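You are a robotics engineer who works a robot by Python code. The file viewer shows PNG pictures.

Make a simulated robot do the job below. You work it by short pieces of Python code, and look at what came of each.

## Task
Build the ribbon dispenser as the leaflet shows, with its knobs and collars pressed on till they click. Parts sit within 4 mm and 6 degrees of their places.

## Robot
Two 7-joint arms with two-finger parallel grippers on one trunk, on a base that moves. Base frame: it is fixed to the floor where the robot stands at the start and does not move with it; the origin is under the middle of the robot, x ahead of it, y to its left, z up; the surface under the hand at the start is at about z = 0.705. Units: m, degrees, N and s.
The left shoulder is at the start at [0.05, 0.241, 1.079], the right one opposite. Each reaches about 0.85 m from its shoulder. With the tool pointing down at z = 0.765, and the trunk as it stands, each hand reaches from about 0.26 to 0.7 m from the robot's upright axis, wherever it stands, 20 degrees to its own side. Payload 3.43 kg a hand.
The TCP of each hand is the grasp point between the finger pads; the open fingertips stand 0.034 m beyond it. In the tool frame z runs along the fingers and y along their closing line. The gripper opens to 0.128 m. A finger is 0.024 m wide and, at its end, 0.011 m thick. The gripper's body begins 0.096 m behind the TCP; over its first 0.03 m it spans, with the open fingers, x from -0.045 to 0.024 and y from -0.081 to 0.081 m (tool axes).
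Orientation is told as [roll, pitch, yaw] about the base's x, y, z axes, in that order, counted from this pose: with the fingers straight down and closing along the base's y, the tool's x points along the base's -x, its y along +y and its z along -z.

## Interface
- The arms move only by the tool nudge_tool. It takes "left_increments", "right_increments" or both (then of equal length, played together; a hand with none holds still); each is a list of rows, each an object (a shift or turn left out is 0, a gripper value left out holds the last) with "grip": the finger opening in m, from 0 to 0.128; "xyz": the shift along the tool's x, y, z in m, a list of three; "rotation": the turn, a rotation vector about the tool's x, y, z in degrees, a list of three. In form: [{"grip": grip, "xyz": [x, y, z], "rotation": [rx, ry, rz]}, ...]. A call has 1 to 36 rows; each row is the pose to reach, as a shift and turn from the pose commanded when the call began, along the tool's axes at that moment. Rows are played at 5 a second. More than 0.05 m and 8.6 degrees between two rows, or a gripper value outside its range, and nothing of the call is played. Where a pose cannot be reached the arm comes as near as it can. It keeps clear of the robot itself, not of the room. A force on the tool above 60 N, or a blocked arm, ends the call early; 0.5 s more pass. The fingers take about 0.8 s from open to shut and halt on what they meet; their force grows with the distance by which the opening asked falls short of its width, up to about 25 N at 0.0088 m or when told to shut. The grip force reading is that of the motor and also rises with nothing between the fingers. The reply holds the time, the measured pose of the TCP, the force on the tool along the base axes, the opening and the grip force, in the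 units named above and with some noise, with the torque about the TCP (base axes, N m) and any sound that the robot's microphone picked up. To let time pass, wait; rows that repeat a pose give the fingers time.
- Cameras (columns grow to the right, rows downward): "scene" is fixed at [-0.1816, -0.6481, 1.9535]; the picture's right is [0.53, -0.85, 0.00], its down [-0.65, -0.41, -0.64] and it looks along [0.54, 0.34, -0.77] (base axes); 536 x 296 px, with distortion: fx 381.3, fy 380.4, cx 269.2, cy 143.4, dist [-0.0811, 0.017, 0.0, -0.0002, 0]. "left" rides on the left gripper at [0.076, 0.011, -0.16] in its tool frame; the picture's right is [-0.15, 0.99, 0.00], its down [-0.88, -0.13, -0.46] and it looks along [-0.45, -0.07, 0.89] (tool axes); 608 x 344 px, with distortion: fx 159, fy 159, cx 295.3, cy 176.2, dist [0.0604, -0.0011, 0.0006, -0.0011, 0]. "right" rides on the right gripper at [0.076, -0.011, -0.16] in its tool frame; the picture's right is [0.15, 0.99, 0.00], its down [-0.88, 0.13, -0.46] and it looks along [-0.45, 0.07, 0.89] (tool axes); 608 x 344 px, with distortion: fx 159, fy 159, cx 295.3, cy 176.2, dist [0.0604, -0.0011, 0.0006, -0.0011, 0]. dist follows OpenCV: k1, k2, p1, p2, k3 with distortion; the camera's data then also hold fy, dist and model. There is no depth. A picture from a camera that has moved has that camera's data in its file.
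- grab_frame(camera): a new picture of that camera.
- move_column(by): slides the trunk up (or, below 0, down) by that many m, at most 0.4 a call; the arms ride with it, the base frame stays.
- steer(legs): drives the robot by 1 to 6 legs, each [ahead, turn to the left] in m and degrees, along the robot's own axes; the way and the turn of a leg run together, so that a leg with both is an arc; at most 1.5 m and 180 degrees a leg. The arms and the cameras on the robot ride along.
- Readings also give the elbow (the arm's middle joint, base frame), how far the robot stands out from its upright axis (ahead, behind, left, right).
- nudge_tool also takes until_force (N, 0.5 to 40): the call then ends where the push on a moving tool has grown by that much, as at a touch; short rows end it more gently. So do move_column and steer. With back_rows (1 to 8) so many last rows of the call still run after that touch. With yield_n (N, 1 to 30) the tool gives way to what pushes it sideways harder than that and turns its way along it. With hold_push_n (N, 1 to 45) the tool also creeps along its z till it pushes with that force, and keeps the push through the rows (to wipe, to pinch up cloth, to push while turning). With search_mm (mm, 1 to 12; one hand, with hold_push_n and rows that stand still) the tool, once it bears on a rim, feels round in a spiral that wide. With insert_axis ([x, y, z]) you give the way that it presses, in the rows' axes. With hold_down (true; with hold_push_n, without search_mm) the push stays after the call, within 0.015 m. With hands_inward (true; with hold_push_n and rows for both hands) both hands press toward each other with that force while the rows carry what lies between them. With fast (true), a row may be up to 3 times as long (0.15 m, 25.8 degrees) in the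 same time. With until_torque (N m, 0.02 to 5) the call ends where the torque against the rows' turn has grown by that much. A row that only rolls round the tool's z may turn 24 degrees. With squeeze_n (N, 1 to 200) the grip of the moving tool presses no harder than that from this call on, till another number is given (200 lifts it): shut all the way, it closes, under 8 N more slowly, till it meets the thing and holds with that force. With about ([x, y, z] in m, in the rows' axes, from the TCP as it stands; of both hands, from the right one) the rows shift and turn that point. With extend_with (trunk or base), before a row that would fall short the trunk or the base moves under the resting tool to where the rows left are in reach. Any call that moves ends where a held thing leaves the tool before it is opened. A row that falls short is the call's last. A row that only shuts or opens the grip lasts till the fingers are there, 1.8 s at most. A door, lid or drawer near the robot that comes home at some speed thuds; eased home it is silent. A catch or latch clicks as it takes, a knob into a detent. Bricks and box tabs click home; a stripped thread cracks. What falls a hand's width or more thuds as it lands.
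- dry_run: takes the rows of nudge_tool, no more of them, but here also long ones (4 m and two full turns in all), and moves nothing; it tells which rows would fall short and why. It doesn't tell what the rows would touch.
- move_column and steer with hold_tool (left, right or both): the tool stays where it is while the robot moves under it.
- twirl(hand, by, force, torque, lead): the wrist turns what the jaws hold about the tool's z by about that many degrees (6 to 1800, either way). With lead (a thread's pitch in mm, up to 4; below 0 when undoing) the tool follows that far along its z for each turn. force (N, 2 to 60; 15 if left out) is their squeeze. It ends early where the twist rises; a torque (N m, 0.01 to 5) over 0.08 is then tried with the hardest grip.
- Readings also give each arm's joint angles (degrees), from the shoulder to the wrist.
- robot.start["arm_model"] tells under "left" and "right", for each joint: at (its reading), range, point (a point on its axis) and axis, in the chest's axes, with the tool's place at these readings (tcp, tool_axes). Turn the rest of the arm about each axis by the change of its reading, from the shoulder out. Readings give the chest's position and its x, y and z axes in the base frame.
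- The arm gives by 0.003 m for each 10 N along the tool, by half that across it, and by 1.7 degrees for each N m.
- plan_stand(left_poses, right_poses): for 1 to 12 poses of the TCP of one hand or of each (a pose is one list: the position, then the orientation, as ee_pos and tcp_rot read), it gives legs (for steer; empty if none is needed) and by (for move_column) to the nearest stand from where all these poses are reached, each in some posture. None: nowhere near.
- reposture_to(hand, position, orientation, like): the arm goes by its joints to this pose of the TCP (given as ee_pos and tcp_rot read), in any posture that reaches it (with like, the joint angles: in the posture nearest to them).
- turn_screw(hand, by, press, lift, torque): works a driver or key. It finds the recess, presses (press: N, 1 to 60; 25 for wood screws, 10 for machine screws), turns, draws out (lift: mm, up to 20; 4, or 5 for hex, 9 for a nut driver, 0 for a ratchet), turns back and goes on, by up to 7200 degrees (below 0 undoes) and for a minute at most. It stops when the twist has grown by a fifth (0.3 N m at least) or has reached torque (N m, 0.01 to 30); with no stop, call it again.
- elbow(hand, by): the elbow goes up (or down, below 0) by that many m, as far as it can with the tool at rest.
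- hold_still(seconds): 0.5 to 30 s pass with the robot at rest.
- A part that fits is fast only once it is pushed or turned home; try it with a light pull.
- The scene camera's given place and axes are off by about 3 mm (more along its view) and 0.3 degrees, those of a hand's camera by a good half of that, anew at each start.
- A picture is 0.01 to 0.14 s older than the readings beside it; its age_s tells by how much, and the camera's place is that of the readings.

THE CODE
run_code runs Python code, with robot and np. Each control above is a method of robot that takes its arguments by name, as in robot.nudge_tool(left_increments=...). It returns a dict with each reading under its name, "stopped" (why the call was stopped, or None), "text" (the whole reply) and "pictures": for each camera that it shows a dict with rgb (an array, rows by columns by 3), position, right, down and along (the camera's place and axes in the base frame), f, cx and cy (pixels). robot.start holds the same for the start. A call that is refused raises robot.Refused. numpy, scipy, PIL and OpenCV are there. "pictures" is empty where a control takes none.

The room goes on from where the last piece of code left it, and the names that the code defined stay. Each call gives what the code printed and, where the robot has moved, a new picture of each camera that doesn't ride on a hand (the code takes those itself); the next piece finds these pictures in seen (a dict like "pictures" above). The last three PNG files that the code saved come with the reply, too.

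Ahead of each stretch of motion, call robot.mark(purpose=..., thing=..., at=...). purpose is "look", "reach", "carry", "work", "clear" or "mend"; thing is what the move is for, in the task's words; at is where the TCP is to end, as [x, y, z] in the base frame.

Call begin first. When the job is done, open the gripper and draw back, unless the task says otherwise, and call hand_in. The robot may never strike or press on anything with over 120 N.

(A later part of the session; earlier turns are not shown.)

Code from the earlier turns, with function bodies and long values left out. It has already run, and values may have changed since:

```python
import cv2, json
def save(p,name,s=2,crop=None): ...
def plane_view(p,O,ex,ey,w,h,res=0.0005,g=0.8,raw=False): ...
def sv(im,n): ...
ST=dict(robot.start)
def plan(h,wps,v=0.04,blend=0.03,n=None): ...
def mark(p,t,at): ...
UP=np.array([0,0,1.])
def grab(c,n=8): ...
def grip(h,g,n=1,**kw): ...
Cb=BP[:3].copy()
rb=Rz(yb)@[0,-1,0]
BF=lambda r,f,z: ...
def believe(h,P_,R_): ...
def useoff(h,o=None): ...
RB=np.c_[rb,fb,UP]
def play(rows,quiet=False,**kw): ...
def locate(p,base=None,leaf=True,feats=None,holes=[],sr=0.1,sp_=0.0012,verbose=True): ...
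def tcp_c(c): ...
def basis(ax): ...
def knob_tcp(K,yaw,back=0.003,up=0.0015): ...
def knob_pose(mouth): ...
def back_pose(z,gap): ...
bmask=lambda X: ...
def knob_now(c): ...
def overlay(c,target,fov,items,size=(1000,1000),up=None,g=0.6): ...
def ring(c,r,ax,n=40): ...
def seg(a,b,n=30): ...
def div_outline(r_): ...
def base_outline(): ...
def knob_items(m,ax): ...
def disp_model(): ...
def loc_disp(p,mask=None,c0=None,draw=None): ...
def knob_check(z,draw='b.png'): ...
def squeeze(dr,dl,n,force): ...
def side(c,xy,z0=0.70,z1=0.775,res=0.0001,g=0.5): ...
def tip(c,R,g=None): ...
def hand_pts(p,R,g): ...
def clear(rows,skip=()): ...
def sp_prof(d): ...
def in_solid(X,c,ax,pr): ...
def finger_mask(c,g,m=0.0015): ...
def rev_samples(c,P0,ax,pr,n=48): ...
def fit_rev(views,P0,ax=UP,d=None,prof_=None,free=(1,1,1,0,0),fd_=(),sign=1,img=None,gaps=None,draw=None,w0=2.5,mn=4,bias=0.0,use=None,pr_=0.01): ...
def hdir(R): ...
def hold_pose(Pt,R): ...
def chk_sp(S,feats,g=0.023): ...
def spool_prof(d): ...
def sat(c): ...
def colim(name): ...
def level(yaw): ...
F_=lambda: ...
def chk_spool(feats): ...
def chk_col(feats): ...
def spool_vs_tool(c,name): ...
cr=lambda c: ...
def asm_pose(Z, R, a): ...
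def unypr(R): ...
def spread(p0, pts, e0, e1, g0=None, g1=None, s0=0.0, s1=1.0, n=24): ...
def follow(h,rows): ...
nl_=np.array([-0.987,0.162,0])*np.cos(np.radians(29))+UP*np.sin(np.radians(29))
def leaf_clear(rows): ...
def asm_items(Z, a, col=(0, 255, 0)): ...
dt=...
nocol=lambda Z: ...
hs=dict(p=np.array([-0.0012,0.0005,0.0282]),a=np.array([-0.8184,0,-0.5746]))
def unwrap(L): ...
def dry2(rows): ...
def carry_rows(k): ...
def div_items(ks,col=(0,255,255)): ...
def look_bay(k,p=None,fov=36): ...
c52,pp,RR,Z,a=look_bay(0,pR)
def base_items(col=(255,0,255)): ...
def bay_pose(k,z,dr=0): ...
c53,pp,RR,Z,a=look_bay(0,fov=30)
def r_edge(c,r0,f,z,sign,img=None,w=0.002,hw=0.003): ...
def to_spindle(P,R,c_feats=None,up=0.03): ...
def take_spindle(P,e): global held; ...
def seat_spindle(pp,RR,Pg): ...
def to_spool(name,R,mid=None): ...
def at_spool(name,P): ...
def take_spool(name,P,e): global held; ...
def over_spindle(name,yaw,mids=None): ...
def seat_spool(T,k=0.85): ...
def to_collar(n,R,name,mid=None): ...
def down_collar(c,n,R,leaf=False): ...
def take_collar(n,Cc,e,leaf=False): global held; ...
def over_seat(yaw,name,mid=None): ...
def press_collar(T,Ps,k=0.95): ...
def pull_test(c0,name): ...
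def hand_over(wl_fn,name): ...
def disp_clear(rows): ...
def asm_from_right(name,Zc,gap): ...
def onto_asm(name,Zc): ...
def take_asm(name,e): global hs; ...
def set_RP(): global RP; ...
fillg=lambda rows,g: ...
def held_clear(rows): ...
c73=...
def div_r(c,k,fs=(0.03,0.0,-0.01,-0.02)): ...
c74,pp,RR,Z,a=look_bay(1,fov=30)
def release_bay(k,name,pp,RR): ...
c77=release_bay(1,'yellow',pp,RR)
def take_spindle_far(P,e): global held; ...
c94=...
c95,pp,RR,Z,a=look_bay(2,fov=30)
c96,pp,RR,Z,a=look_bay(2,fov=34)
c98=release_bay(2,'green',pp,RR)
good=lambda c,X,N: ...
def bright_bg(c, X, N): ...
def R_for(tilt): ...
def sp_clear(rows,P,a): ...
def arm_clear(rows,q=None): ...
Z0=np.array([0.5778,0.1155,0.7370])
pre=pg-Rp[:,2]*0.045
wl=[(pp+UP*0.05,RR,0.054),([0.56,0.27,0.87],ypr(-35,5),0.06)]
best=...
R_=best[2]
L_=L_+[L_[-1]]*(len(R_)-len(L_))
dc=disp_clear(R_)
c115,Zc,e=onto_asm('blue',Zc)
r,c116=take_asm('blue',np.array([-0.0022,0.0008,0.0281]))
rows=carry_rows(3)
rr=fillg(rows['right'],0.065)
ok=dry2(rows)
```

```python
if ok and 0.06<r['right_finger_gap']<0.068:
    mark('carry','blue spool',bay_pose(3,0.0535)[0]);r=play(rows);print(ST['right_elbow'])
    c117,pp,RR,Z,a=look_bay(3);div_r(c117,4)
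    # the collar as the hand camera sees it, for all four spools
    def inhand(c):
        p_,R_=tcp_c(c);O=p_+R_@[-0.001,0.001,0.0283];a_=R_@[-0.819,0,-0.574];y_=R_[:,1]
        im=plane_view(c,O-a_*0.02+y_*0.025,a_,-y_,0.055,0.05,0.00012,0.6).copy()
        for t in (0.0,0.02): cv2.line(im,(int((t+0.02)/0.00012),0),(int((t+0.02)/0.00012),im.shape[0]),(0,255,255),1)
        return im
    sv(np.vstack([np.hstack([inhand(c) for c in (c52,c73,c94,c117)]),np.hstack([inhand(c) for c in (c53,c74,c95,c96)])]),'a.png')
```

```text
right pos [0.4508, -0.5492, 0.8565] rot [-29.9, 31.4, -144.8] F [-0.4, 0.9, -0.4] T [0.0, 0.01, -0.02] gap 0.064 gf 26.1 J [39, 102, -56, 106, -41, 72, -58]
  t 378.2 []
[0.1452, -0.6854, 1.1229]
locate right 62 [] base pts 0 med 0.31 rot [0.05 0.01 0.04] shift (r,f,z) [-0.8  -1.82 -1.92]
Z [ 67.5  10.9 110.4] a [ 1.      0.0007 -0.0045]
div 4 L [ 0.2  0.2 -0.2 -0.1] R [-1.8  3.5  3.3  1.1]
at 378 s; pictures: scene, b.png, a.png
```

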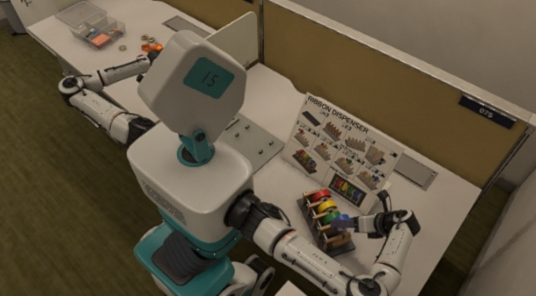

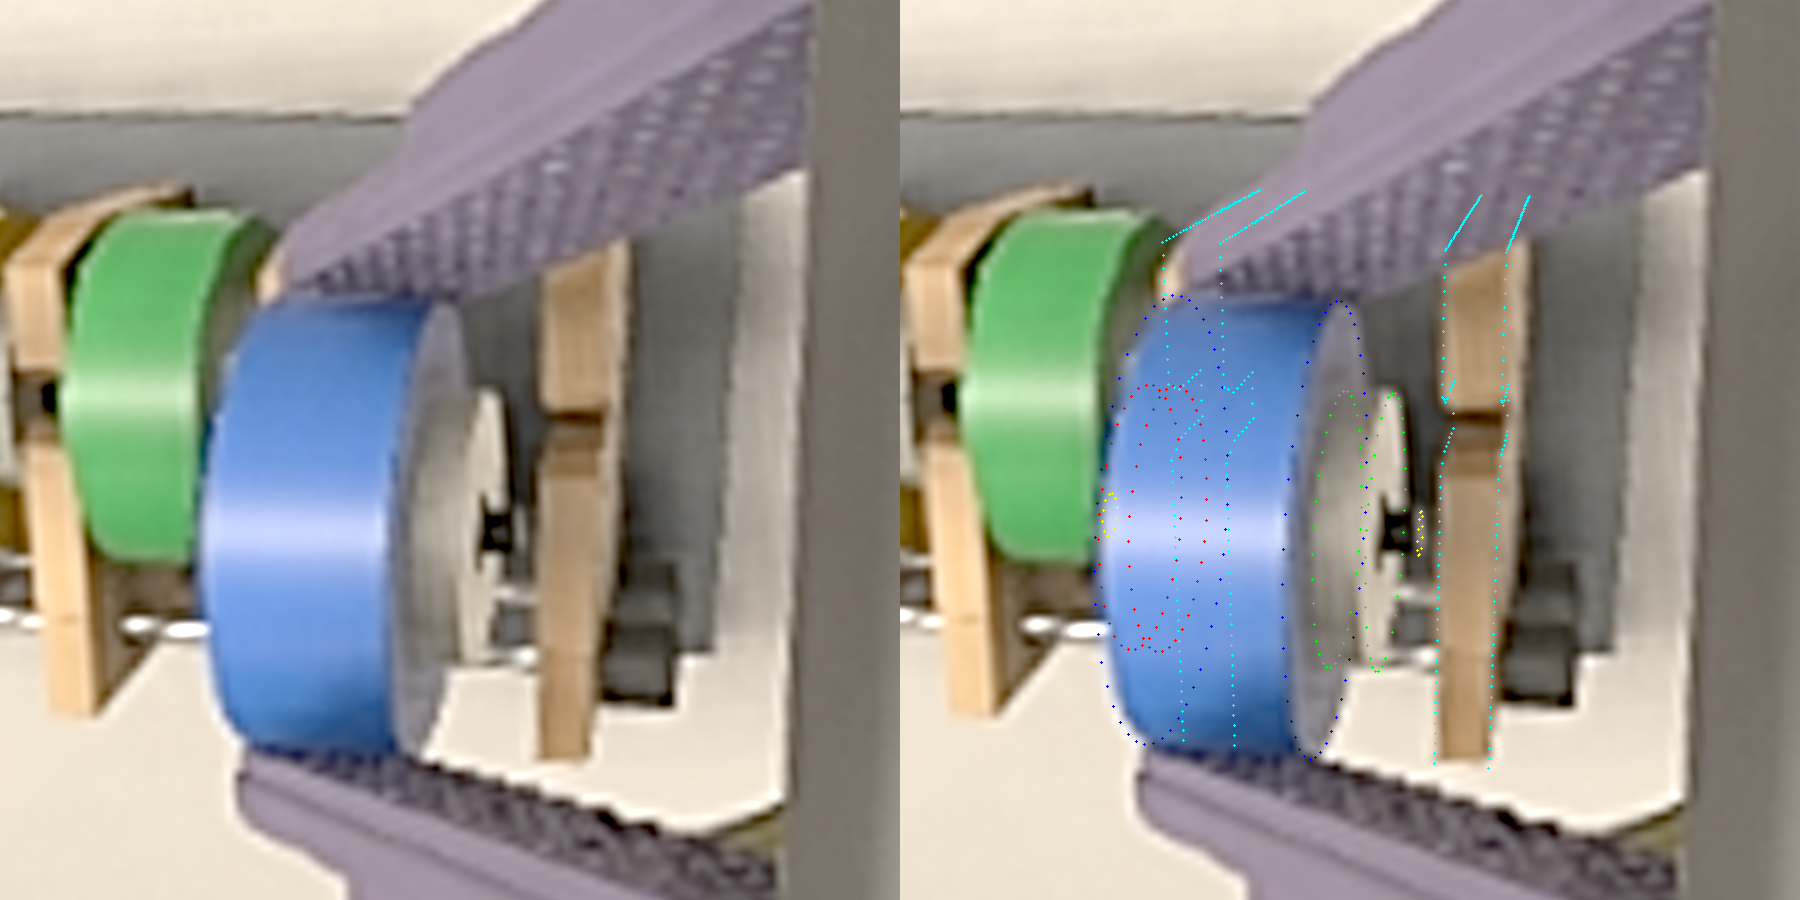

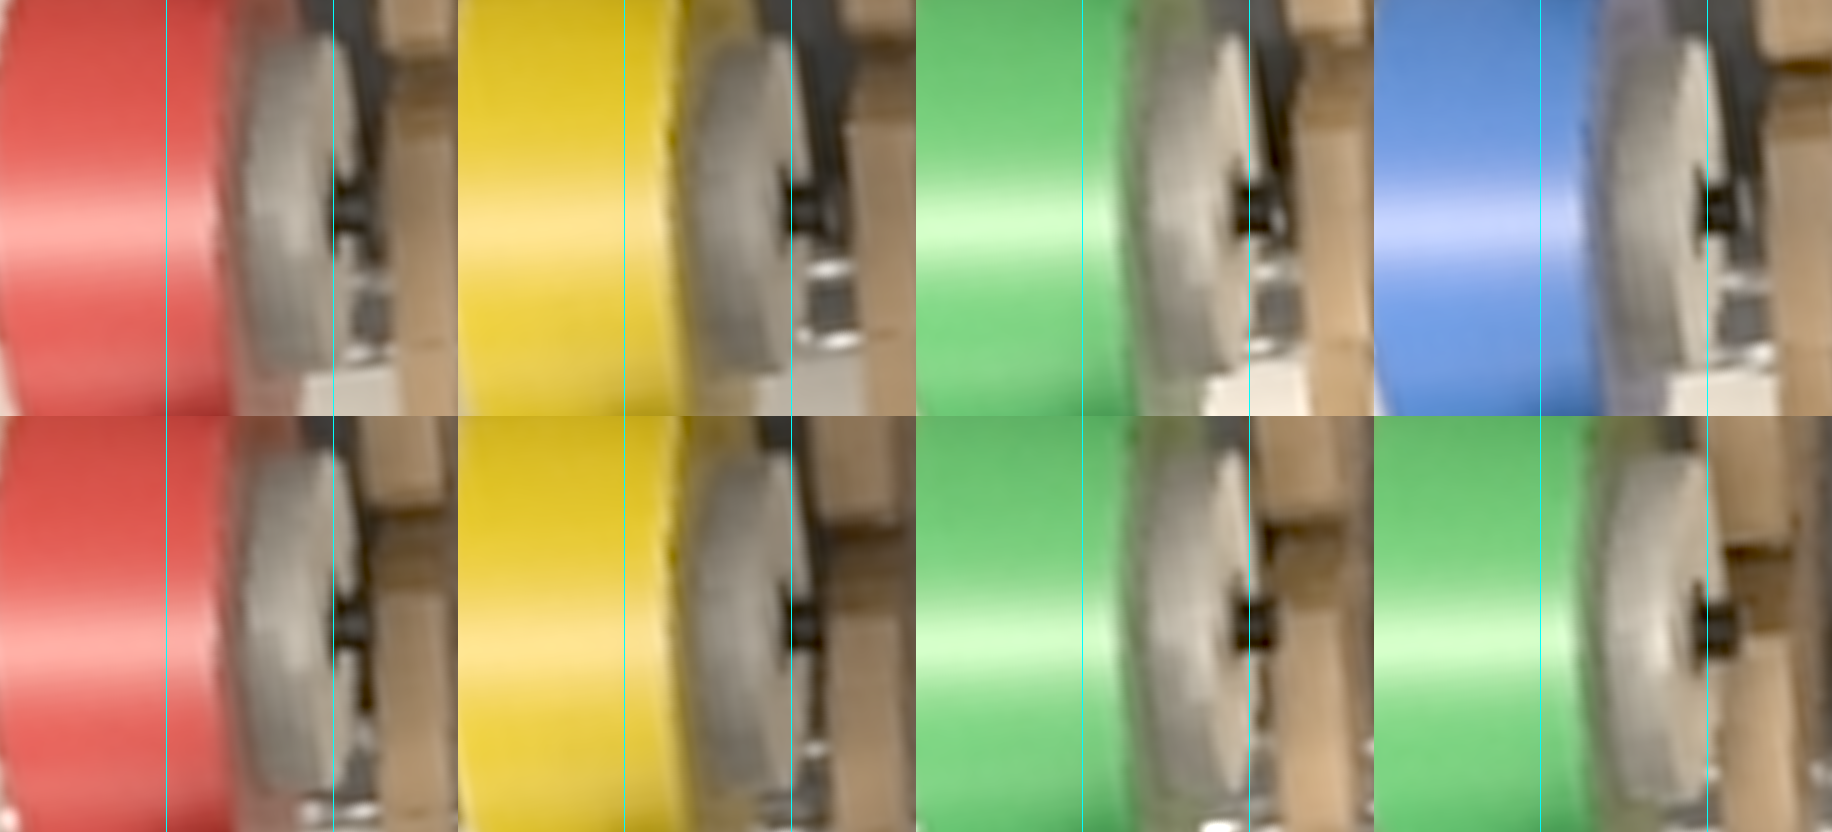

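```python
believe('right',pp,RR)
r=play({'right':[(*bay_pose(3,z,0.0009),None) for z in (0.106,0.098,0.093)]},until_force=4)
c118,pp,RR,Z,a=look_bay(3,fov=30);div_r(c118,4)
sv(np.hstack([inhand(c) for c in (c53,c74,c95,c118)]),'a.png')
```

```text
right pos [0.4508, -0.5518, 0.8418] rot [-29.9, 31.0, -144.9] F [1.0, -0.4, -0.3] T [0.0, -0.01, 0.02] gap 0.064 gf 24.8 J [38, 100, -57, 105, -42, 71, -60]
  t 379.3 []
locate right 50 [] base pts 0 med 0.41 rot [ 0.06 -0.    0.  ] shift (r,f,z) [-0.93 -2.91 -1.18]
Z [71.2 12.5 93.8] a [1.     0.0015 0.002 ]
div 4 L [0.2 1.9 0.8 0.7] R [-1.   0.7  0.3  1.3]
at 379 s; pictures: scene, b.png, a.png
```

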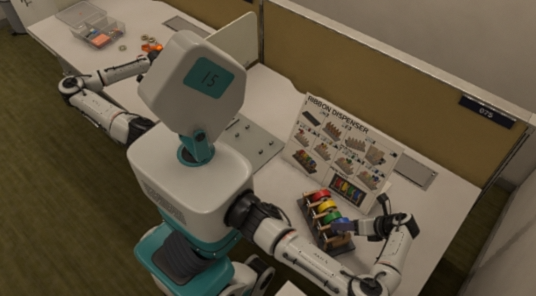

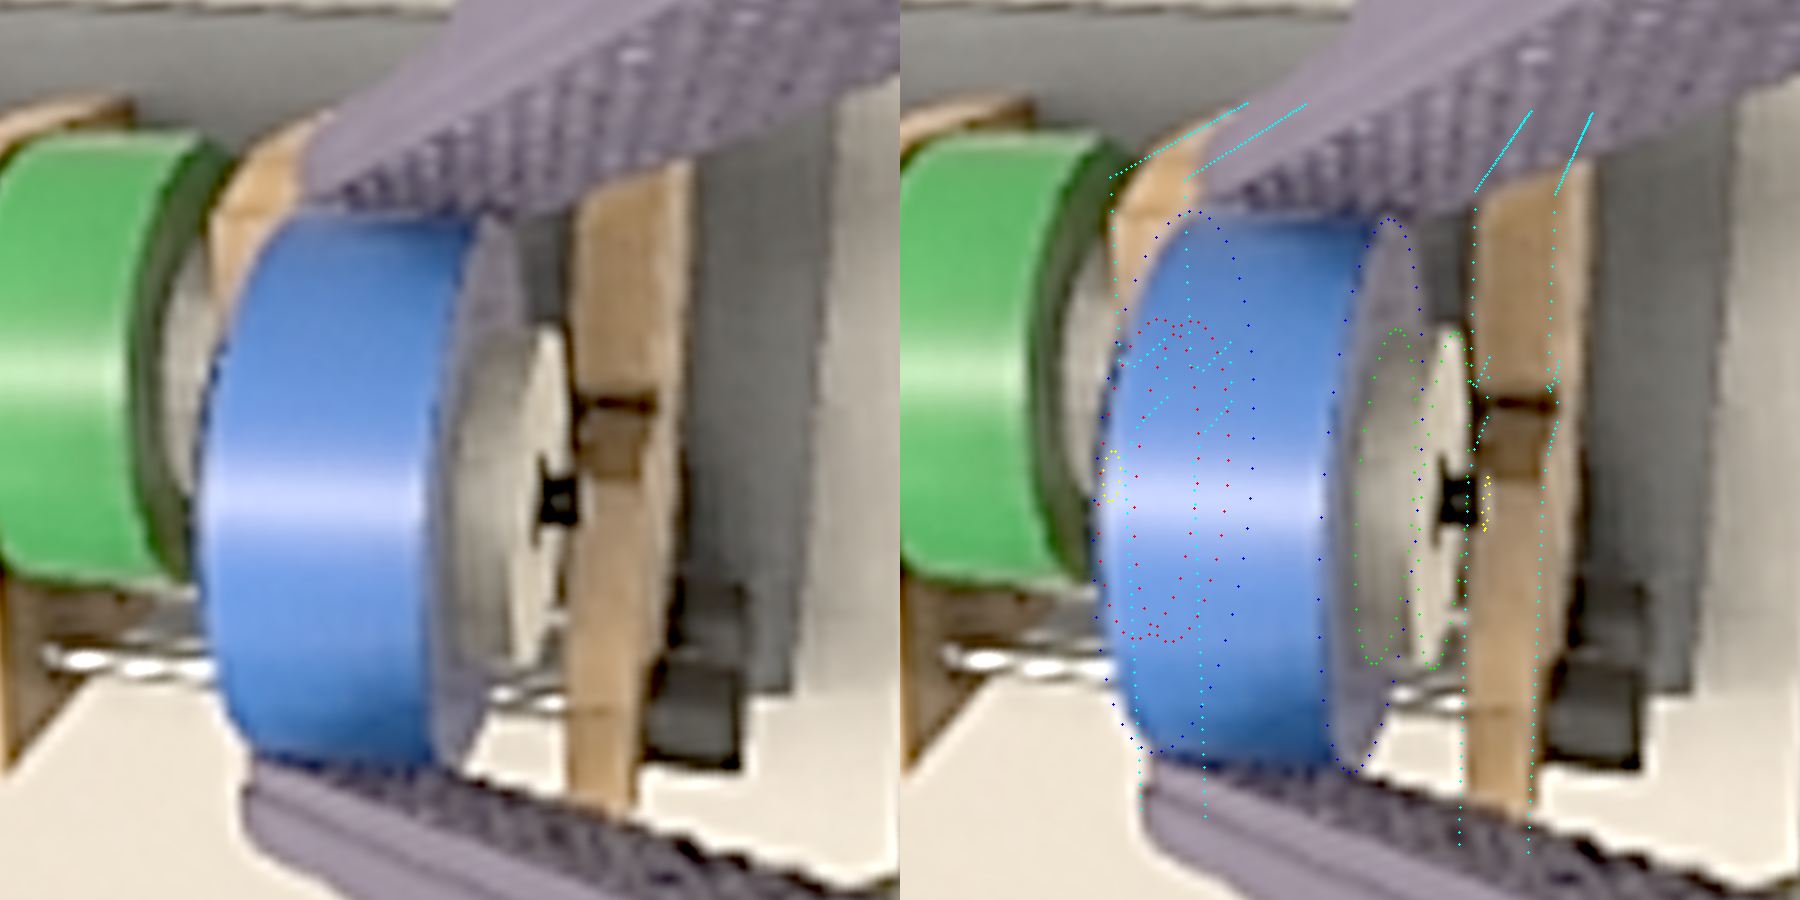

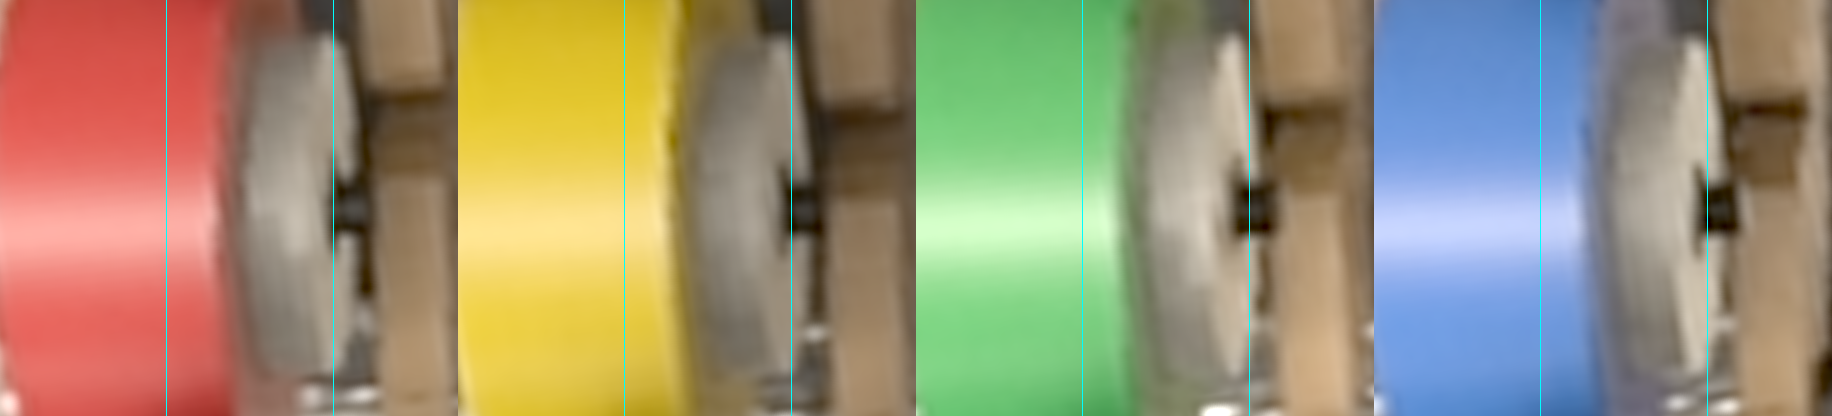

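```python
believe('right',pp,RR)
r=play({'right':[(*bay_pose(3,z,0.00065),None) for z in (0.092,0.088,0.084,0.079,0.073,0.067,0.062,0.057,0.0535)]},until_force=3)
c119,pp,RR,Z,a=look_bay(3,fov=34)
```

```text
right pos [0.4522, -0.5516, 0.8313] rot [-29.2, 31.5, -144.4] F [0.3, -0.2, -0.6] T [-0.04, -0.01, 0.01] gap 0.064 gf 25.0 J [37, 100, -58, 105, -42, 69, -61]
  t 380.8 ["stopped in row 5 (right hand): the force on the tool changed by as much as was asked; the commanded pose now lies on the row's line, as far along as the tool got"]
locate right 48 [] base pts 0 med 0.45 rot [ 0.05 -0.    0.01] shift (r,f,z) [-0.13 -2.02 -0.13]
Z [68.9 13.1 84.1] a [ 1.      0.002  -0.0001]
at 381 s; pictures: scene, b.png
```

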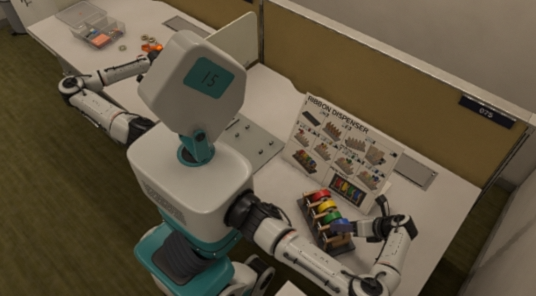

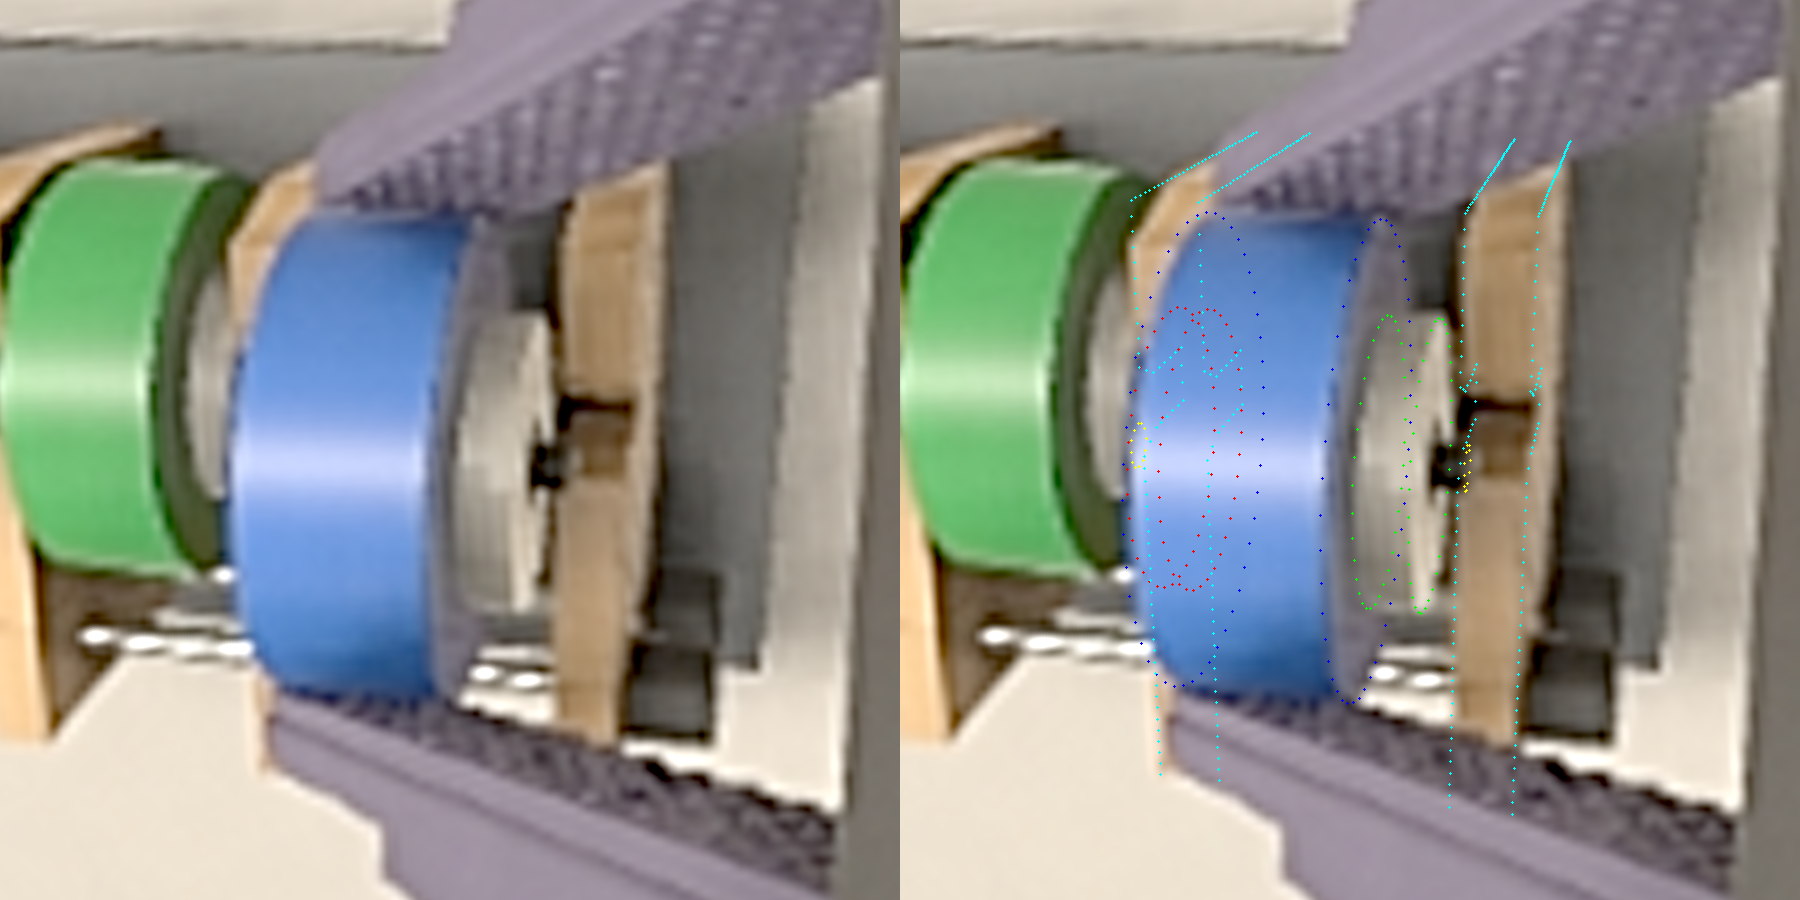

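```python
believe('right',pp,RR)
r=play({'right':[(*bay_pose(3,z,0.0005),None) for z in (0.0855,0.082,0.078,0.073,0.068,0.063,0.058,0.0535)]},until_force=3.5)
c120,pp,RR,Z,a=look_bay(3,fov=34)
```

```text
right pos [0.4495, -0.5514, 0.7999] rot [-29.2, 31.5, -144.4] F [0.8, 0.1, -1.3] T [-0.01, 0.0, -0.01] gap 0.064 gf 24.3 J [35, 98, -60, 104, -43, 66, -64]
  t 382.8 []
locate right 35 [] base pts 0 med 0.3 rot [ 0.19 -0.01 -0.  ] shift (r,f,z) [-0.98 -1.39 -2.12]
Z [69.8 12.8 52.2] a [ 1.      0.0015 -0.0036]
at 383 s; pictures: scene, b.png
```

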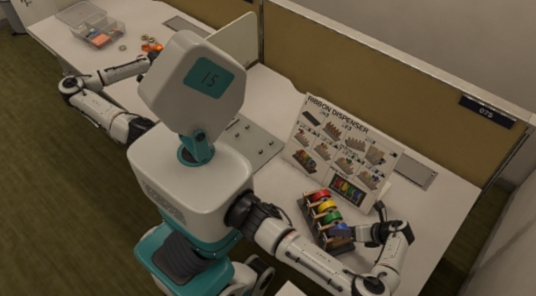

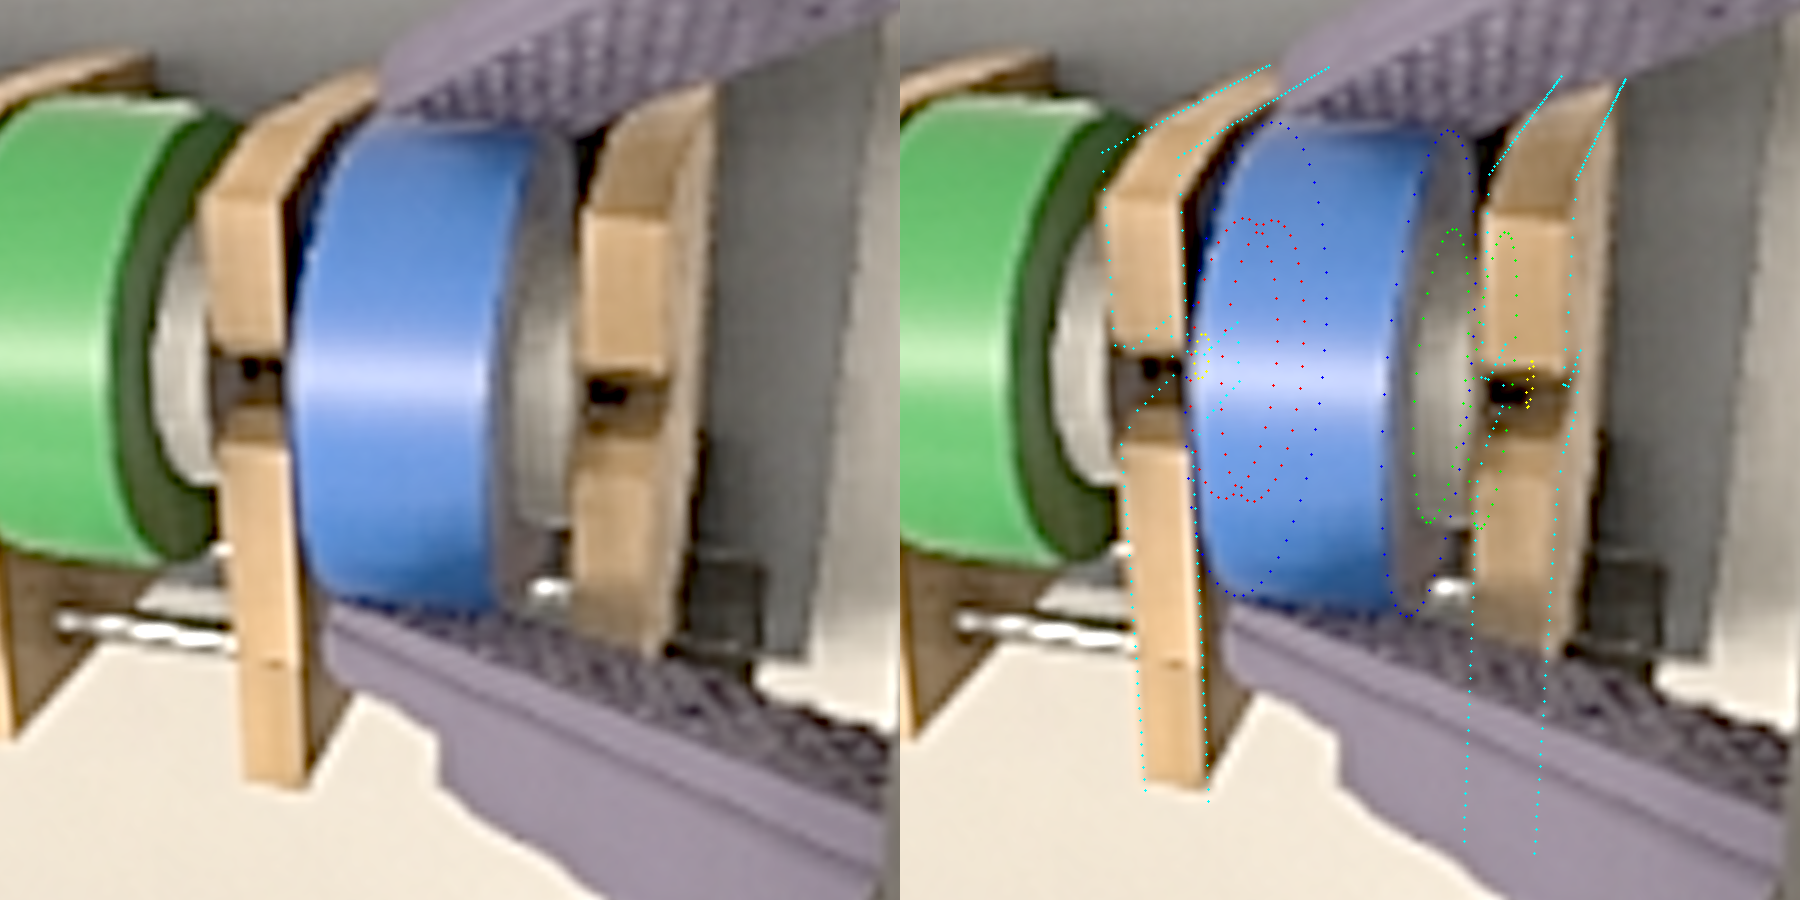

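```python
believe('right',pp,RR)
end=pp-RR[:,2]*0.075+UP*0.07
rows={'right':plan('right',[(pp-RR[:,2]*0.045,RR),(end,RR)],0.03,0.02)}
mark('clear','blue spool',end)
r=grip('right',0.072)
rows={'right':plan('right',[(pp-RR[:,2]*0.045,RR),(end,RR)],0.03,0.02)}
if dry2(rows): r=play(rows)
pR=grab('right',12);c121=locate(pR,leaf=True,feats=[])
save(pR['rgb'][::-1,::-1].copy(),'r.png',2.5)
t=BF(0.0,0.0,0.05);I=div_items(range(5))+base_items()
for j in range(4): I+=asm_items(BF(-0.0735+0.0479*j,0.013,0.0535),rb)[:4]
sv(np.vstack([overlay(c121,t,50,[],(1500,850)),overlay(c121,t,50,I,(1500,850))]),'b.png')
ps=grab('scene',12);save(ps['rgb'],'s.png',3)
```

```text
right pos [0.4495, -0.5514, 0.7997] rot [-29.7, 31.4, -145.0] F [0.2, -0.5, -0.2] T [0.0, 0.02, 0.01] gap 0.0718 gf 0.0 J [35, 98, -61, 103, -43, 66, -64]
  t 383.5 []
every row is in reach
right pos [0.4452, -0.6023, 0.9264] rot [-29.5, 31.5, -145.0] F [0.3, 0.3, -0.1] T [0.0, 0.02, 0.0] gap 0.0718 gf 0.2 J [41, 104, -48, 96, -38, 87, -59]
  t 385.2 []
locate right 98 [] base pts 0 med 0.16 rot [-0.05  0.03  0.02] shift (r,f,z) [-1.34 -2.66 -0.22]
at 385 s; pictures: scene, r.png, b.png, s.png
```

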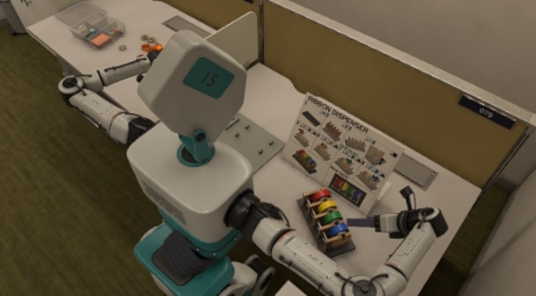

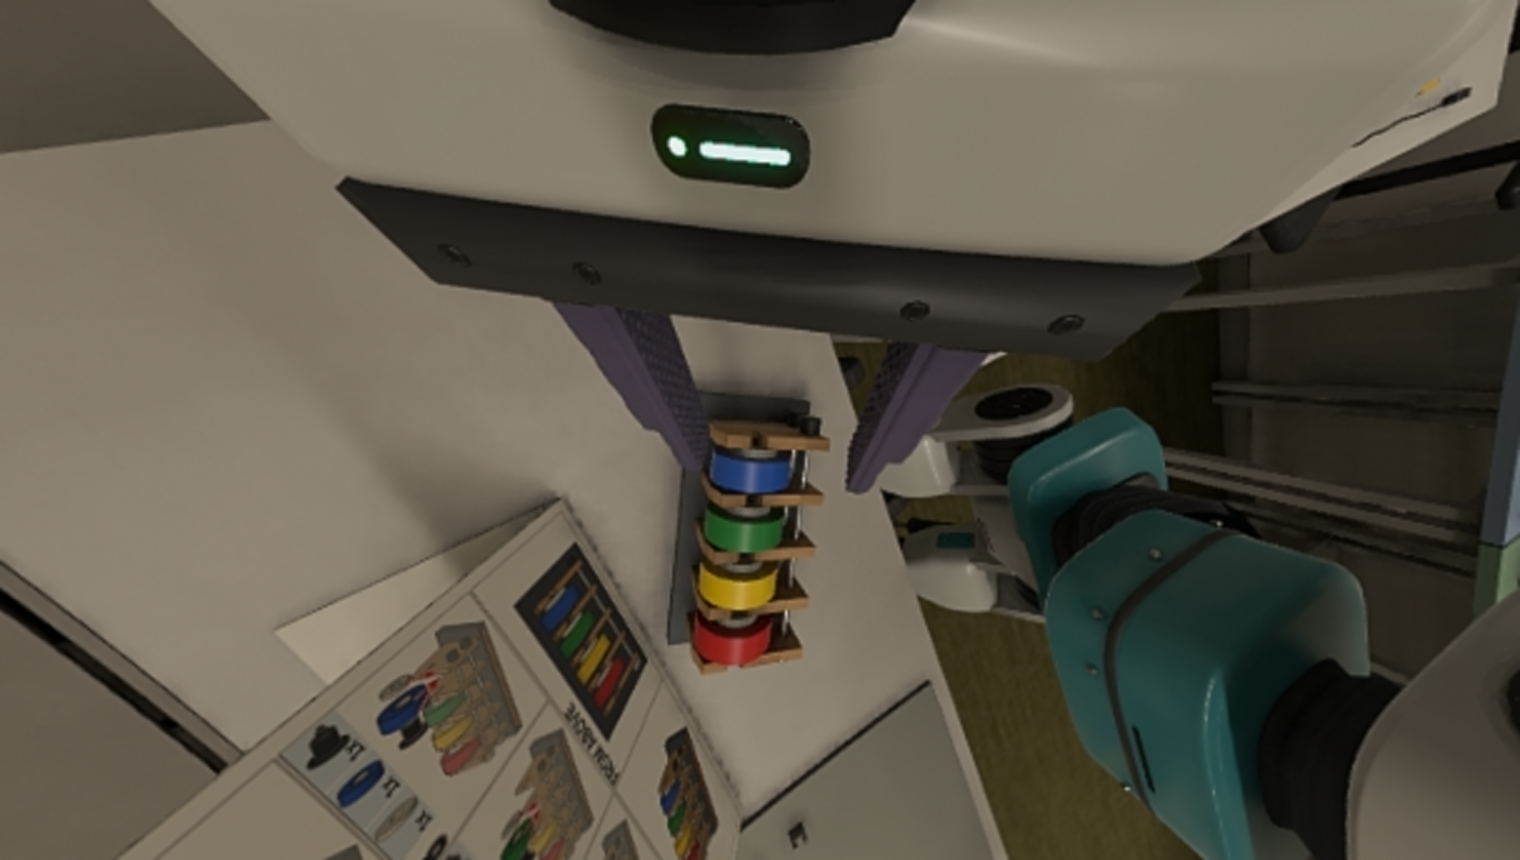

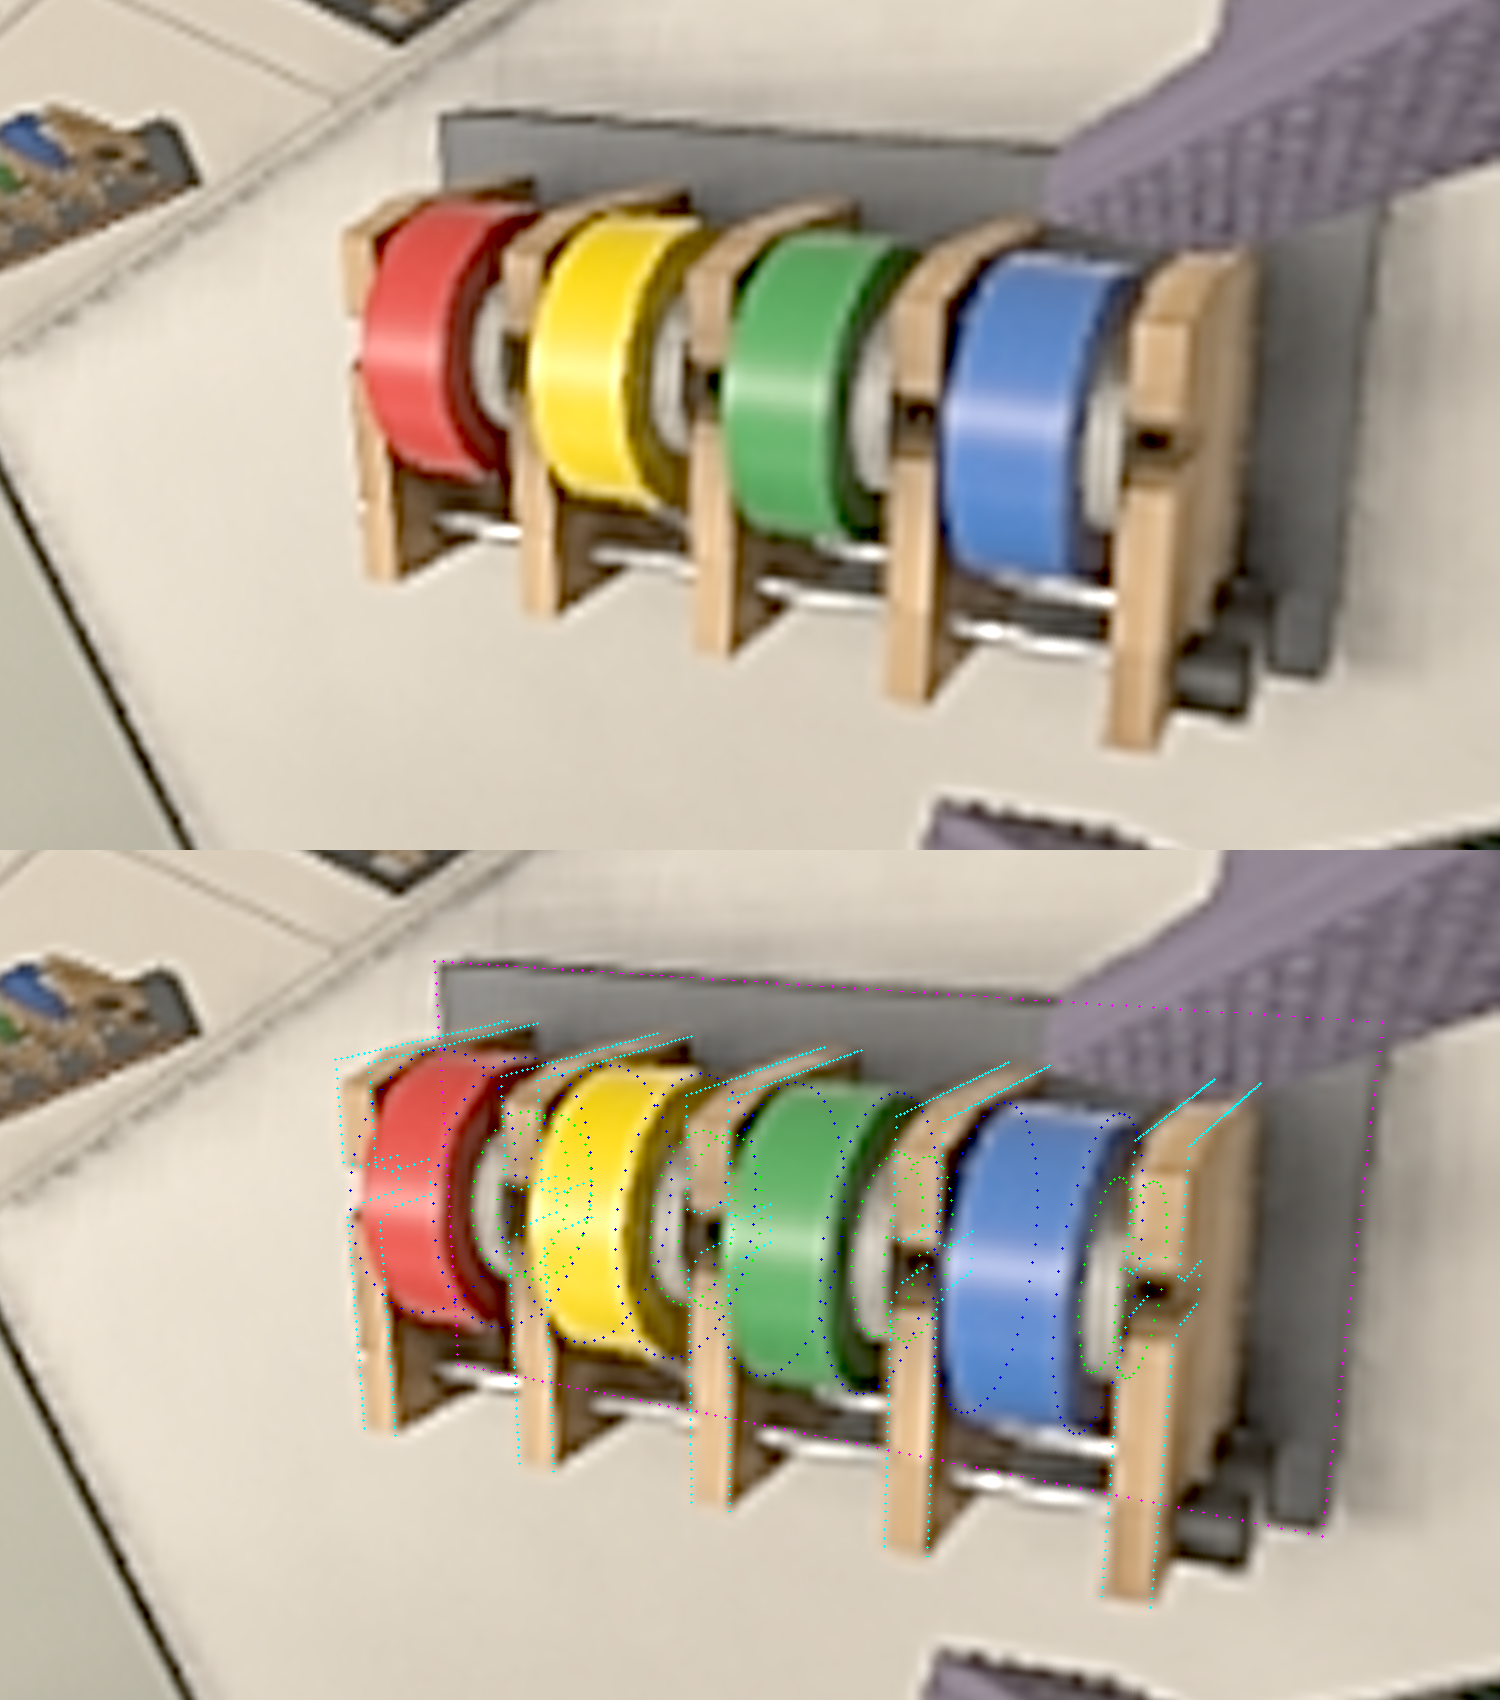

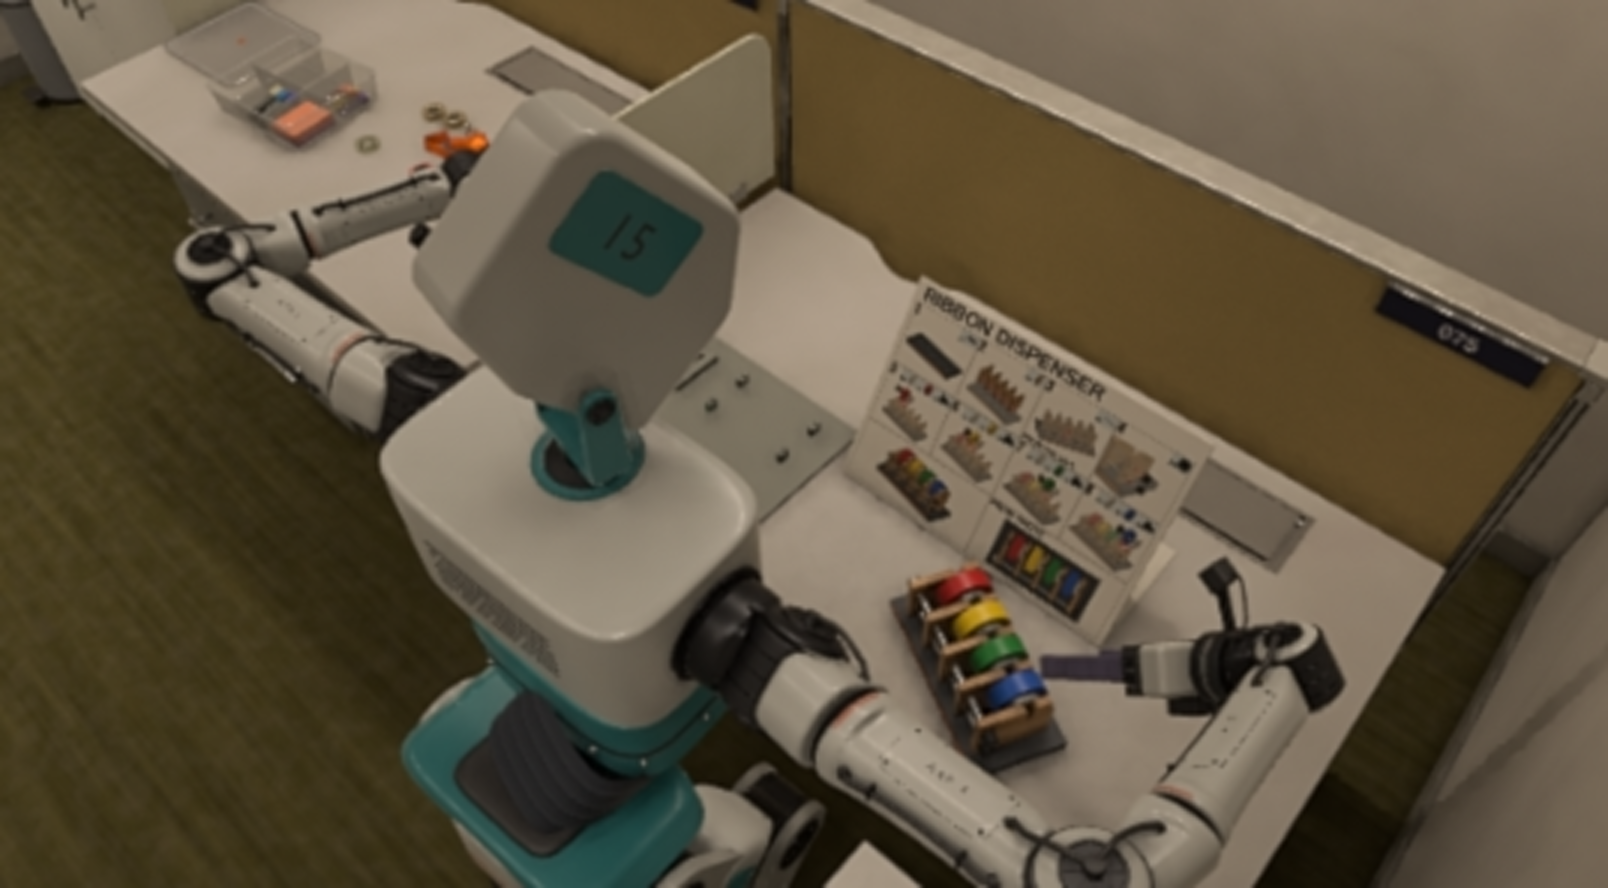

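```python
for j,(n,c2) in enumerate([('red',c77),('yellow',c98),('green',c120),('blue',None)]):
    Z_=BF(-0.0735+0.0479*j,0.013,0.0535);vs=[c121]+([c2] if c2 is not None else [])
    up_only=lambda c,X,N:(N@((c['position']-Z_)/np.linalg.norm(c['position']-Z_))>-0.15)
    P_,a_,_=fit_rev(vs,Z_+rb*0.012,rb,d=dt,prof_=spool_prof,free=(1,1,1,1,1),sign=-1,img=colim(n),use=up_only,pr_=0.002)
    print('  ',n,'centre off (r,f,z) mm',((P_-a_*0.012-Z_)@RB*1000).round(1),'tilt',np.degrees(np.arccos(a_@rb)).round(1))
for k in range(5): div_r(c121,k,fs=(0.03,-0.01,-0.02,-0.04))
# leaflet's top view, straightened
eu=np.array([-0.068,-0.415,0]);eu/=np.linalg.norm(eu);ev=-np.cross(nl_,eu);ev*=-np.sign(ev[2])
c=c73;O=np.array([0.668,-0.17,0.707])
im=plane_view(c,O+eu*0.19-ev*0.115,eu,ev,0.235,0.115,0.0002,0.7);sv(im,'a.png')
pL=grab('left');save(pL['rgb'][::-1,::-1].copy(),'l.png',2.5)
print(ST['left_finger_gap'],ST['right_finger_gap'])
```

```text
fit [ 0.5321 -0.432   0.7798] ax [-0.578 -0.814  0.056] d  n [50, 51] med 0.17 sd [0.22 0.61 0.67 0.62 0.31]
   red centre off (r,f,z) mm [4.9 0.2 1.9] tilt 4.4
fit [ 0.5034 -0.4685  0.779 ] ax [-0.593 -0.805  0.01 ] d  n [53, 53] med 0.19 sd [0.18 0.54 0.63 0.51 0.25]
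   yellow centre off (r,f,z) mm [3.4 0.5 1.7] tilt 2.1
fit [ 0.4748 -0.5039  0.7758] ax [-0.615 -0.788  0.005] d  n [46, 45] med 0.21 sd [0.22 0.5  0.51 0.55 0.27]
   green centre off (r,f,z) mm [ 1.   0.5 -1.5] tilt 0.5
fit [ 0.4442 -0.5402  0.7753] ax [-0.614 -0.789 -0.008] d  n [52] med 0.1 sd [0.23 0.64 1.01 0.61 0.3 ]
   blue centre off (r,f,z) mm [ 0.5 -1.  -1.8] tilt 0.7
div 0 L [-2. -2. -2. -2.] R [-0.3 -0.4  0.6  0.1]
div 1 L [-1.6  0.2 -0.1 -2. ] R [-2.2 -0.1  1.   0.8]
div 2 L [ 1.   0.4  0.3 -2. ] R [-0.2 -0.2  0.5  0. ]
div 3 L [ 0.1  0.1  0.6 -2. ] R [ 0.1 -0.1 -0.2 -0.5]
div 4 L [ 0.6  0.2  0.2 -3.3] R [ 0.5  0.7  0.9 -0.1]
0.0595 0.0718
at 385 s; pictures: a.png, l.png
```

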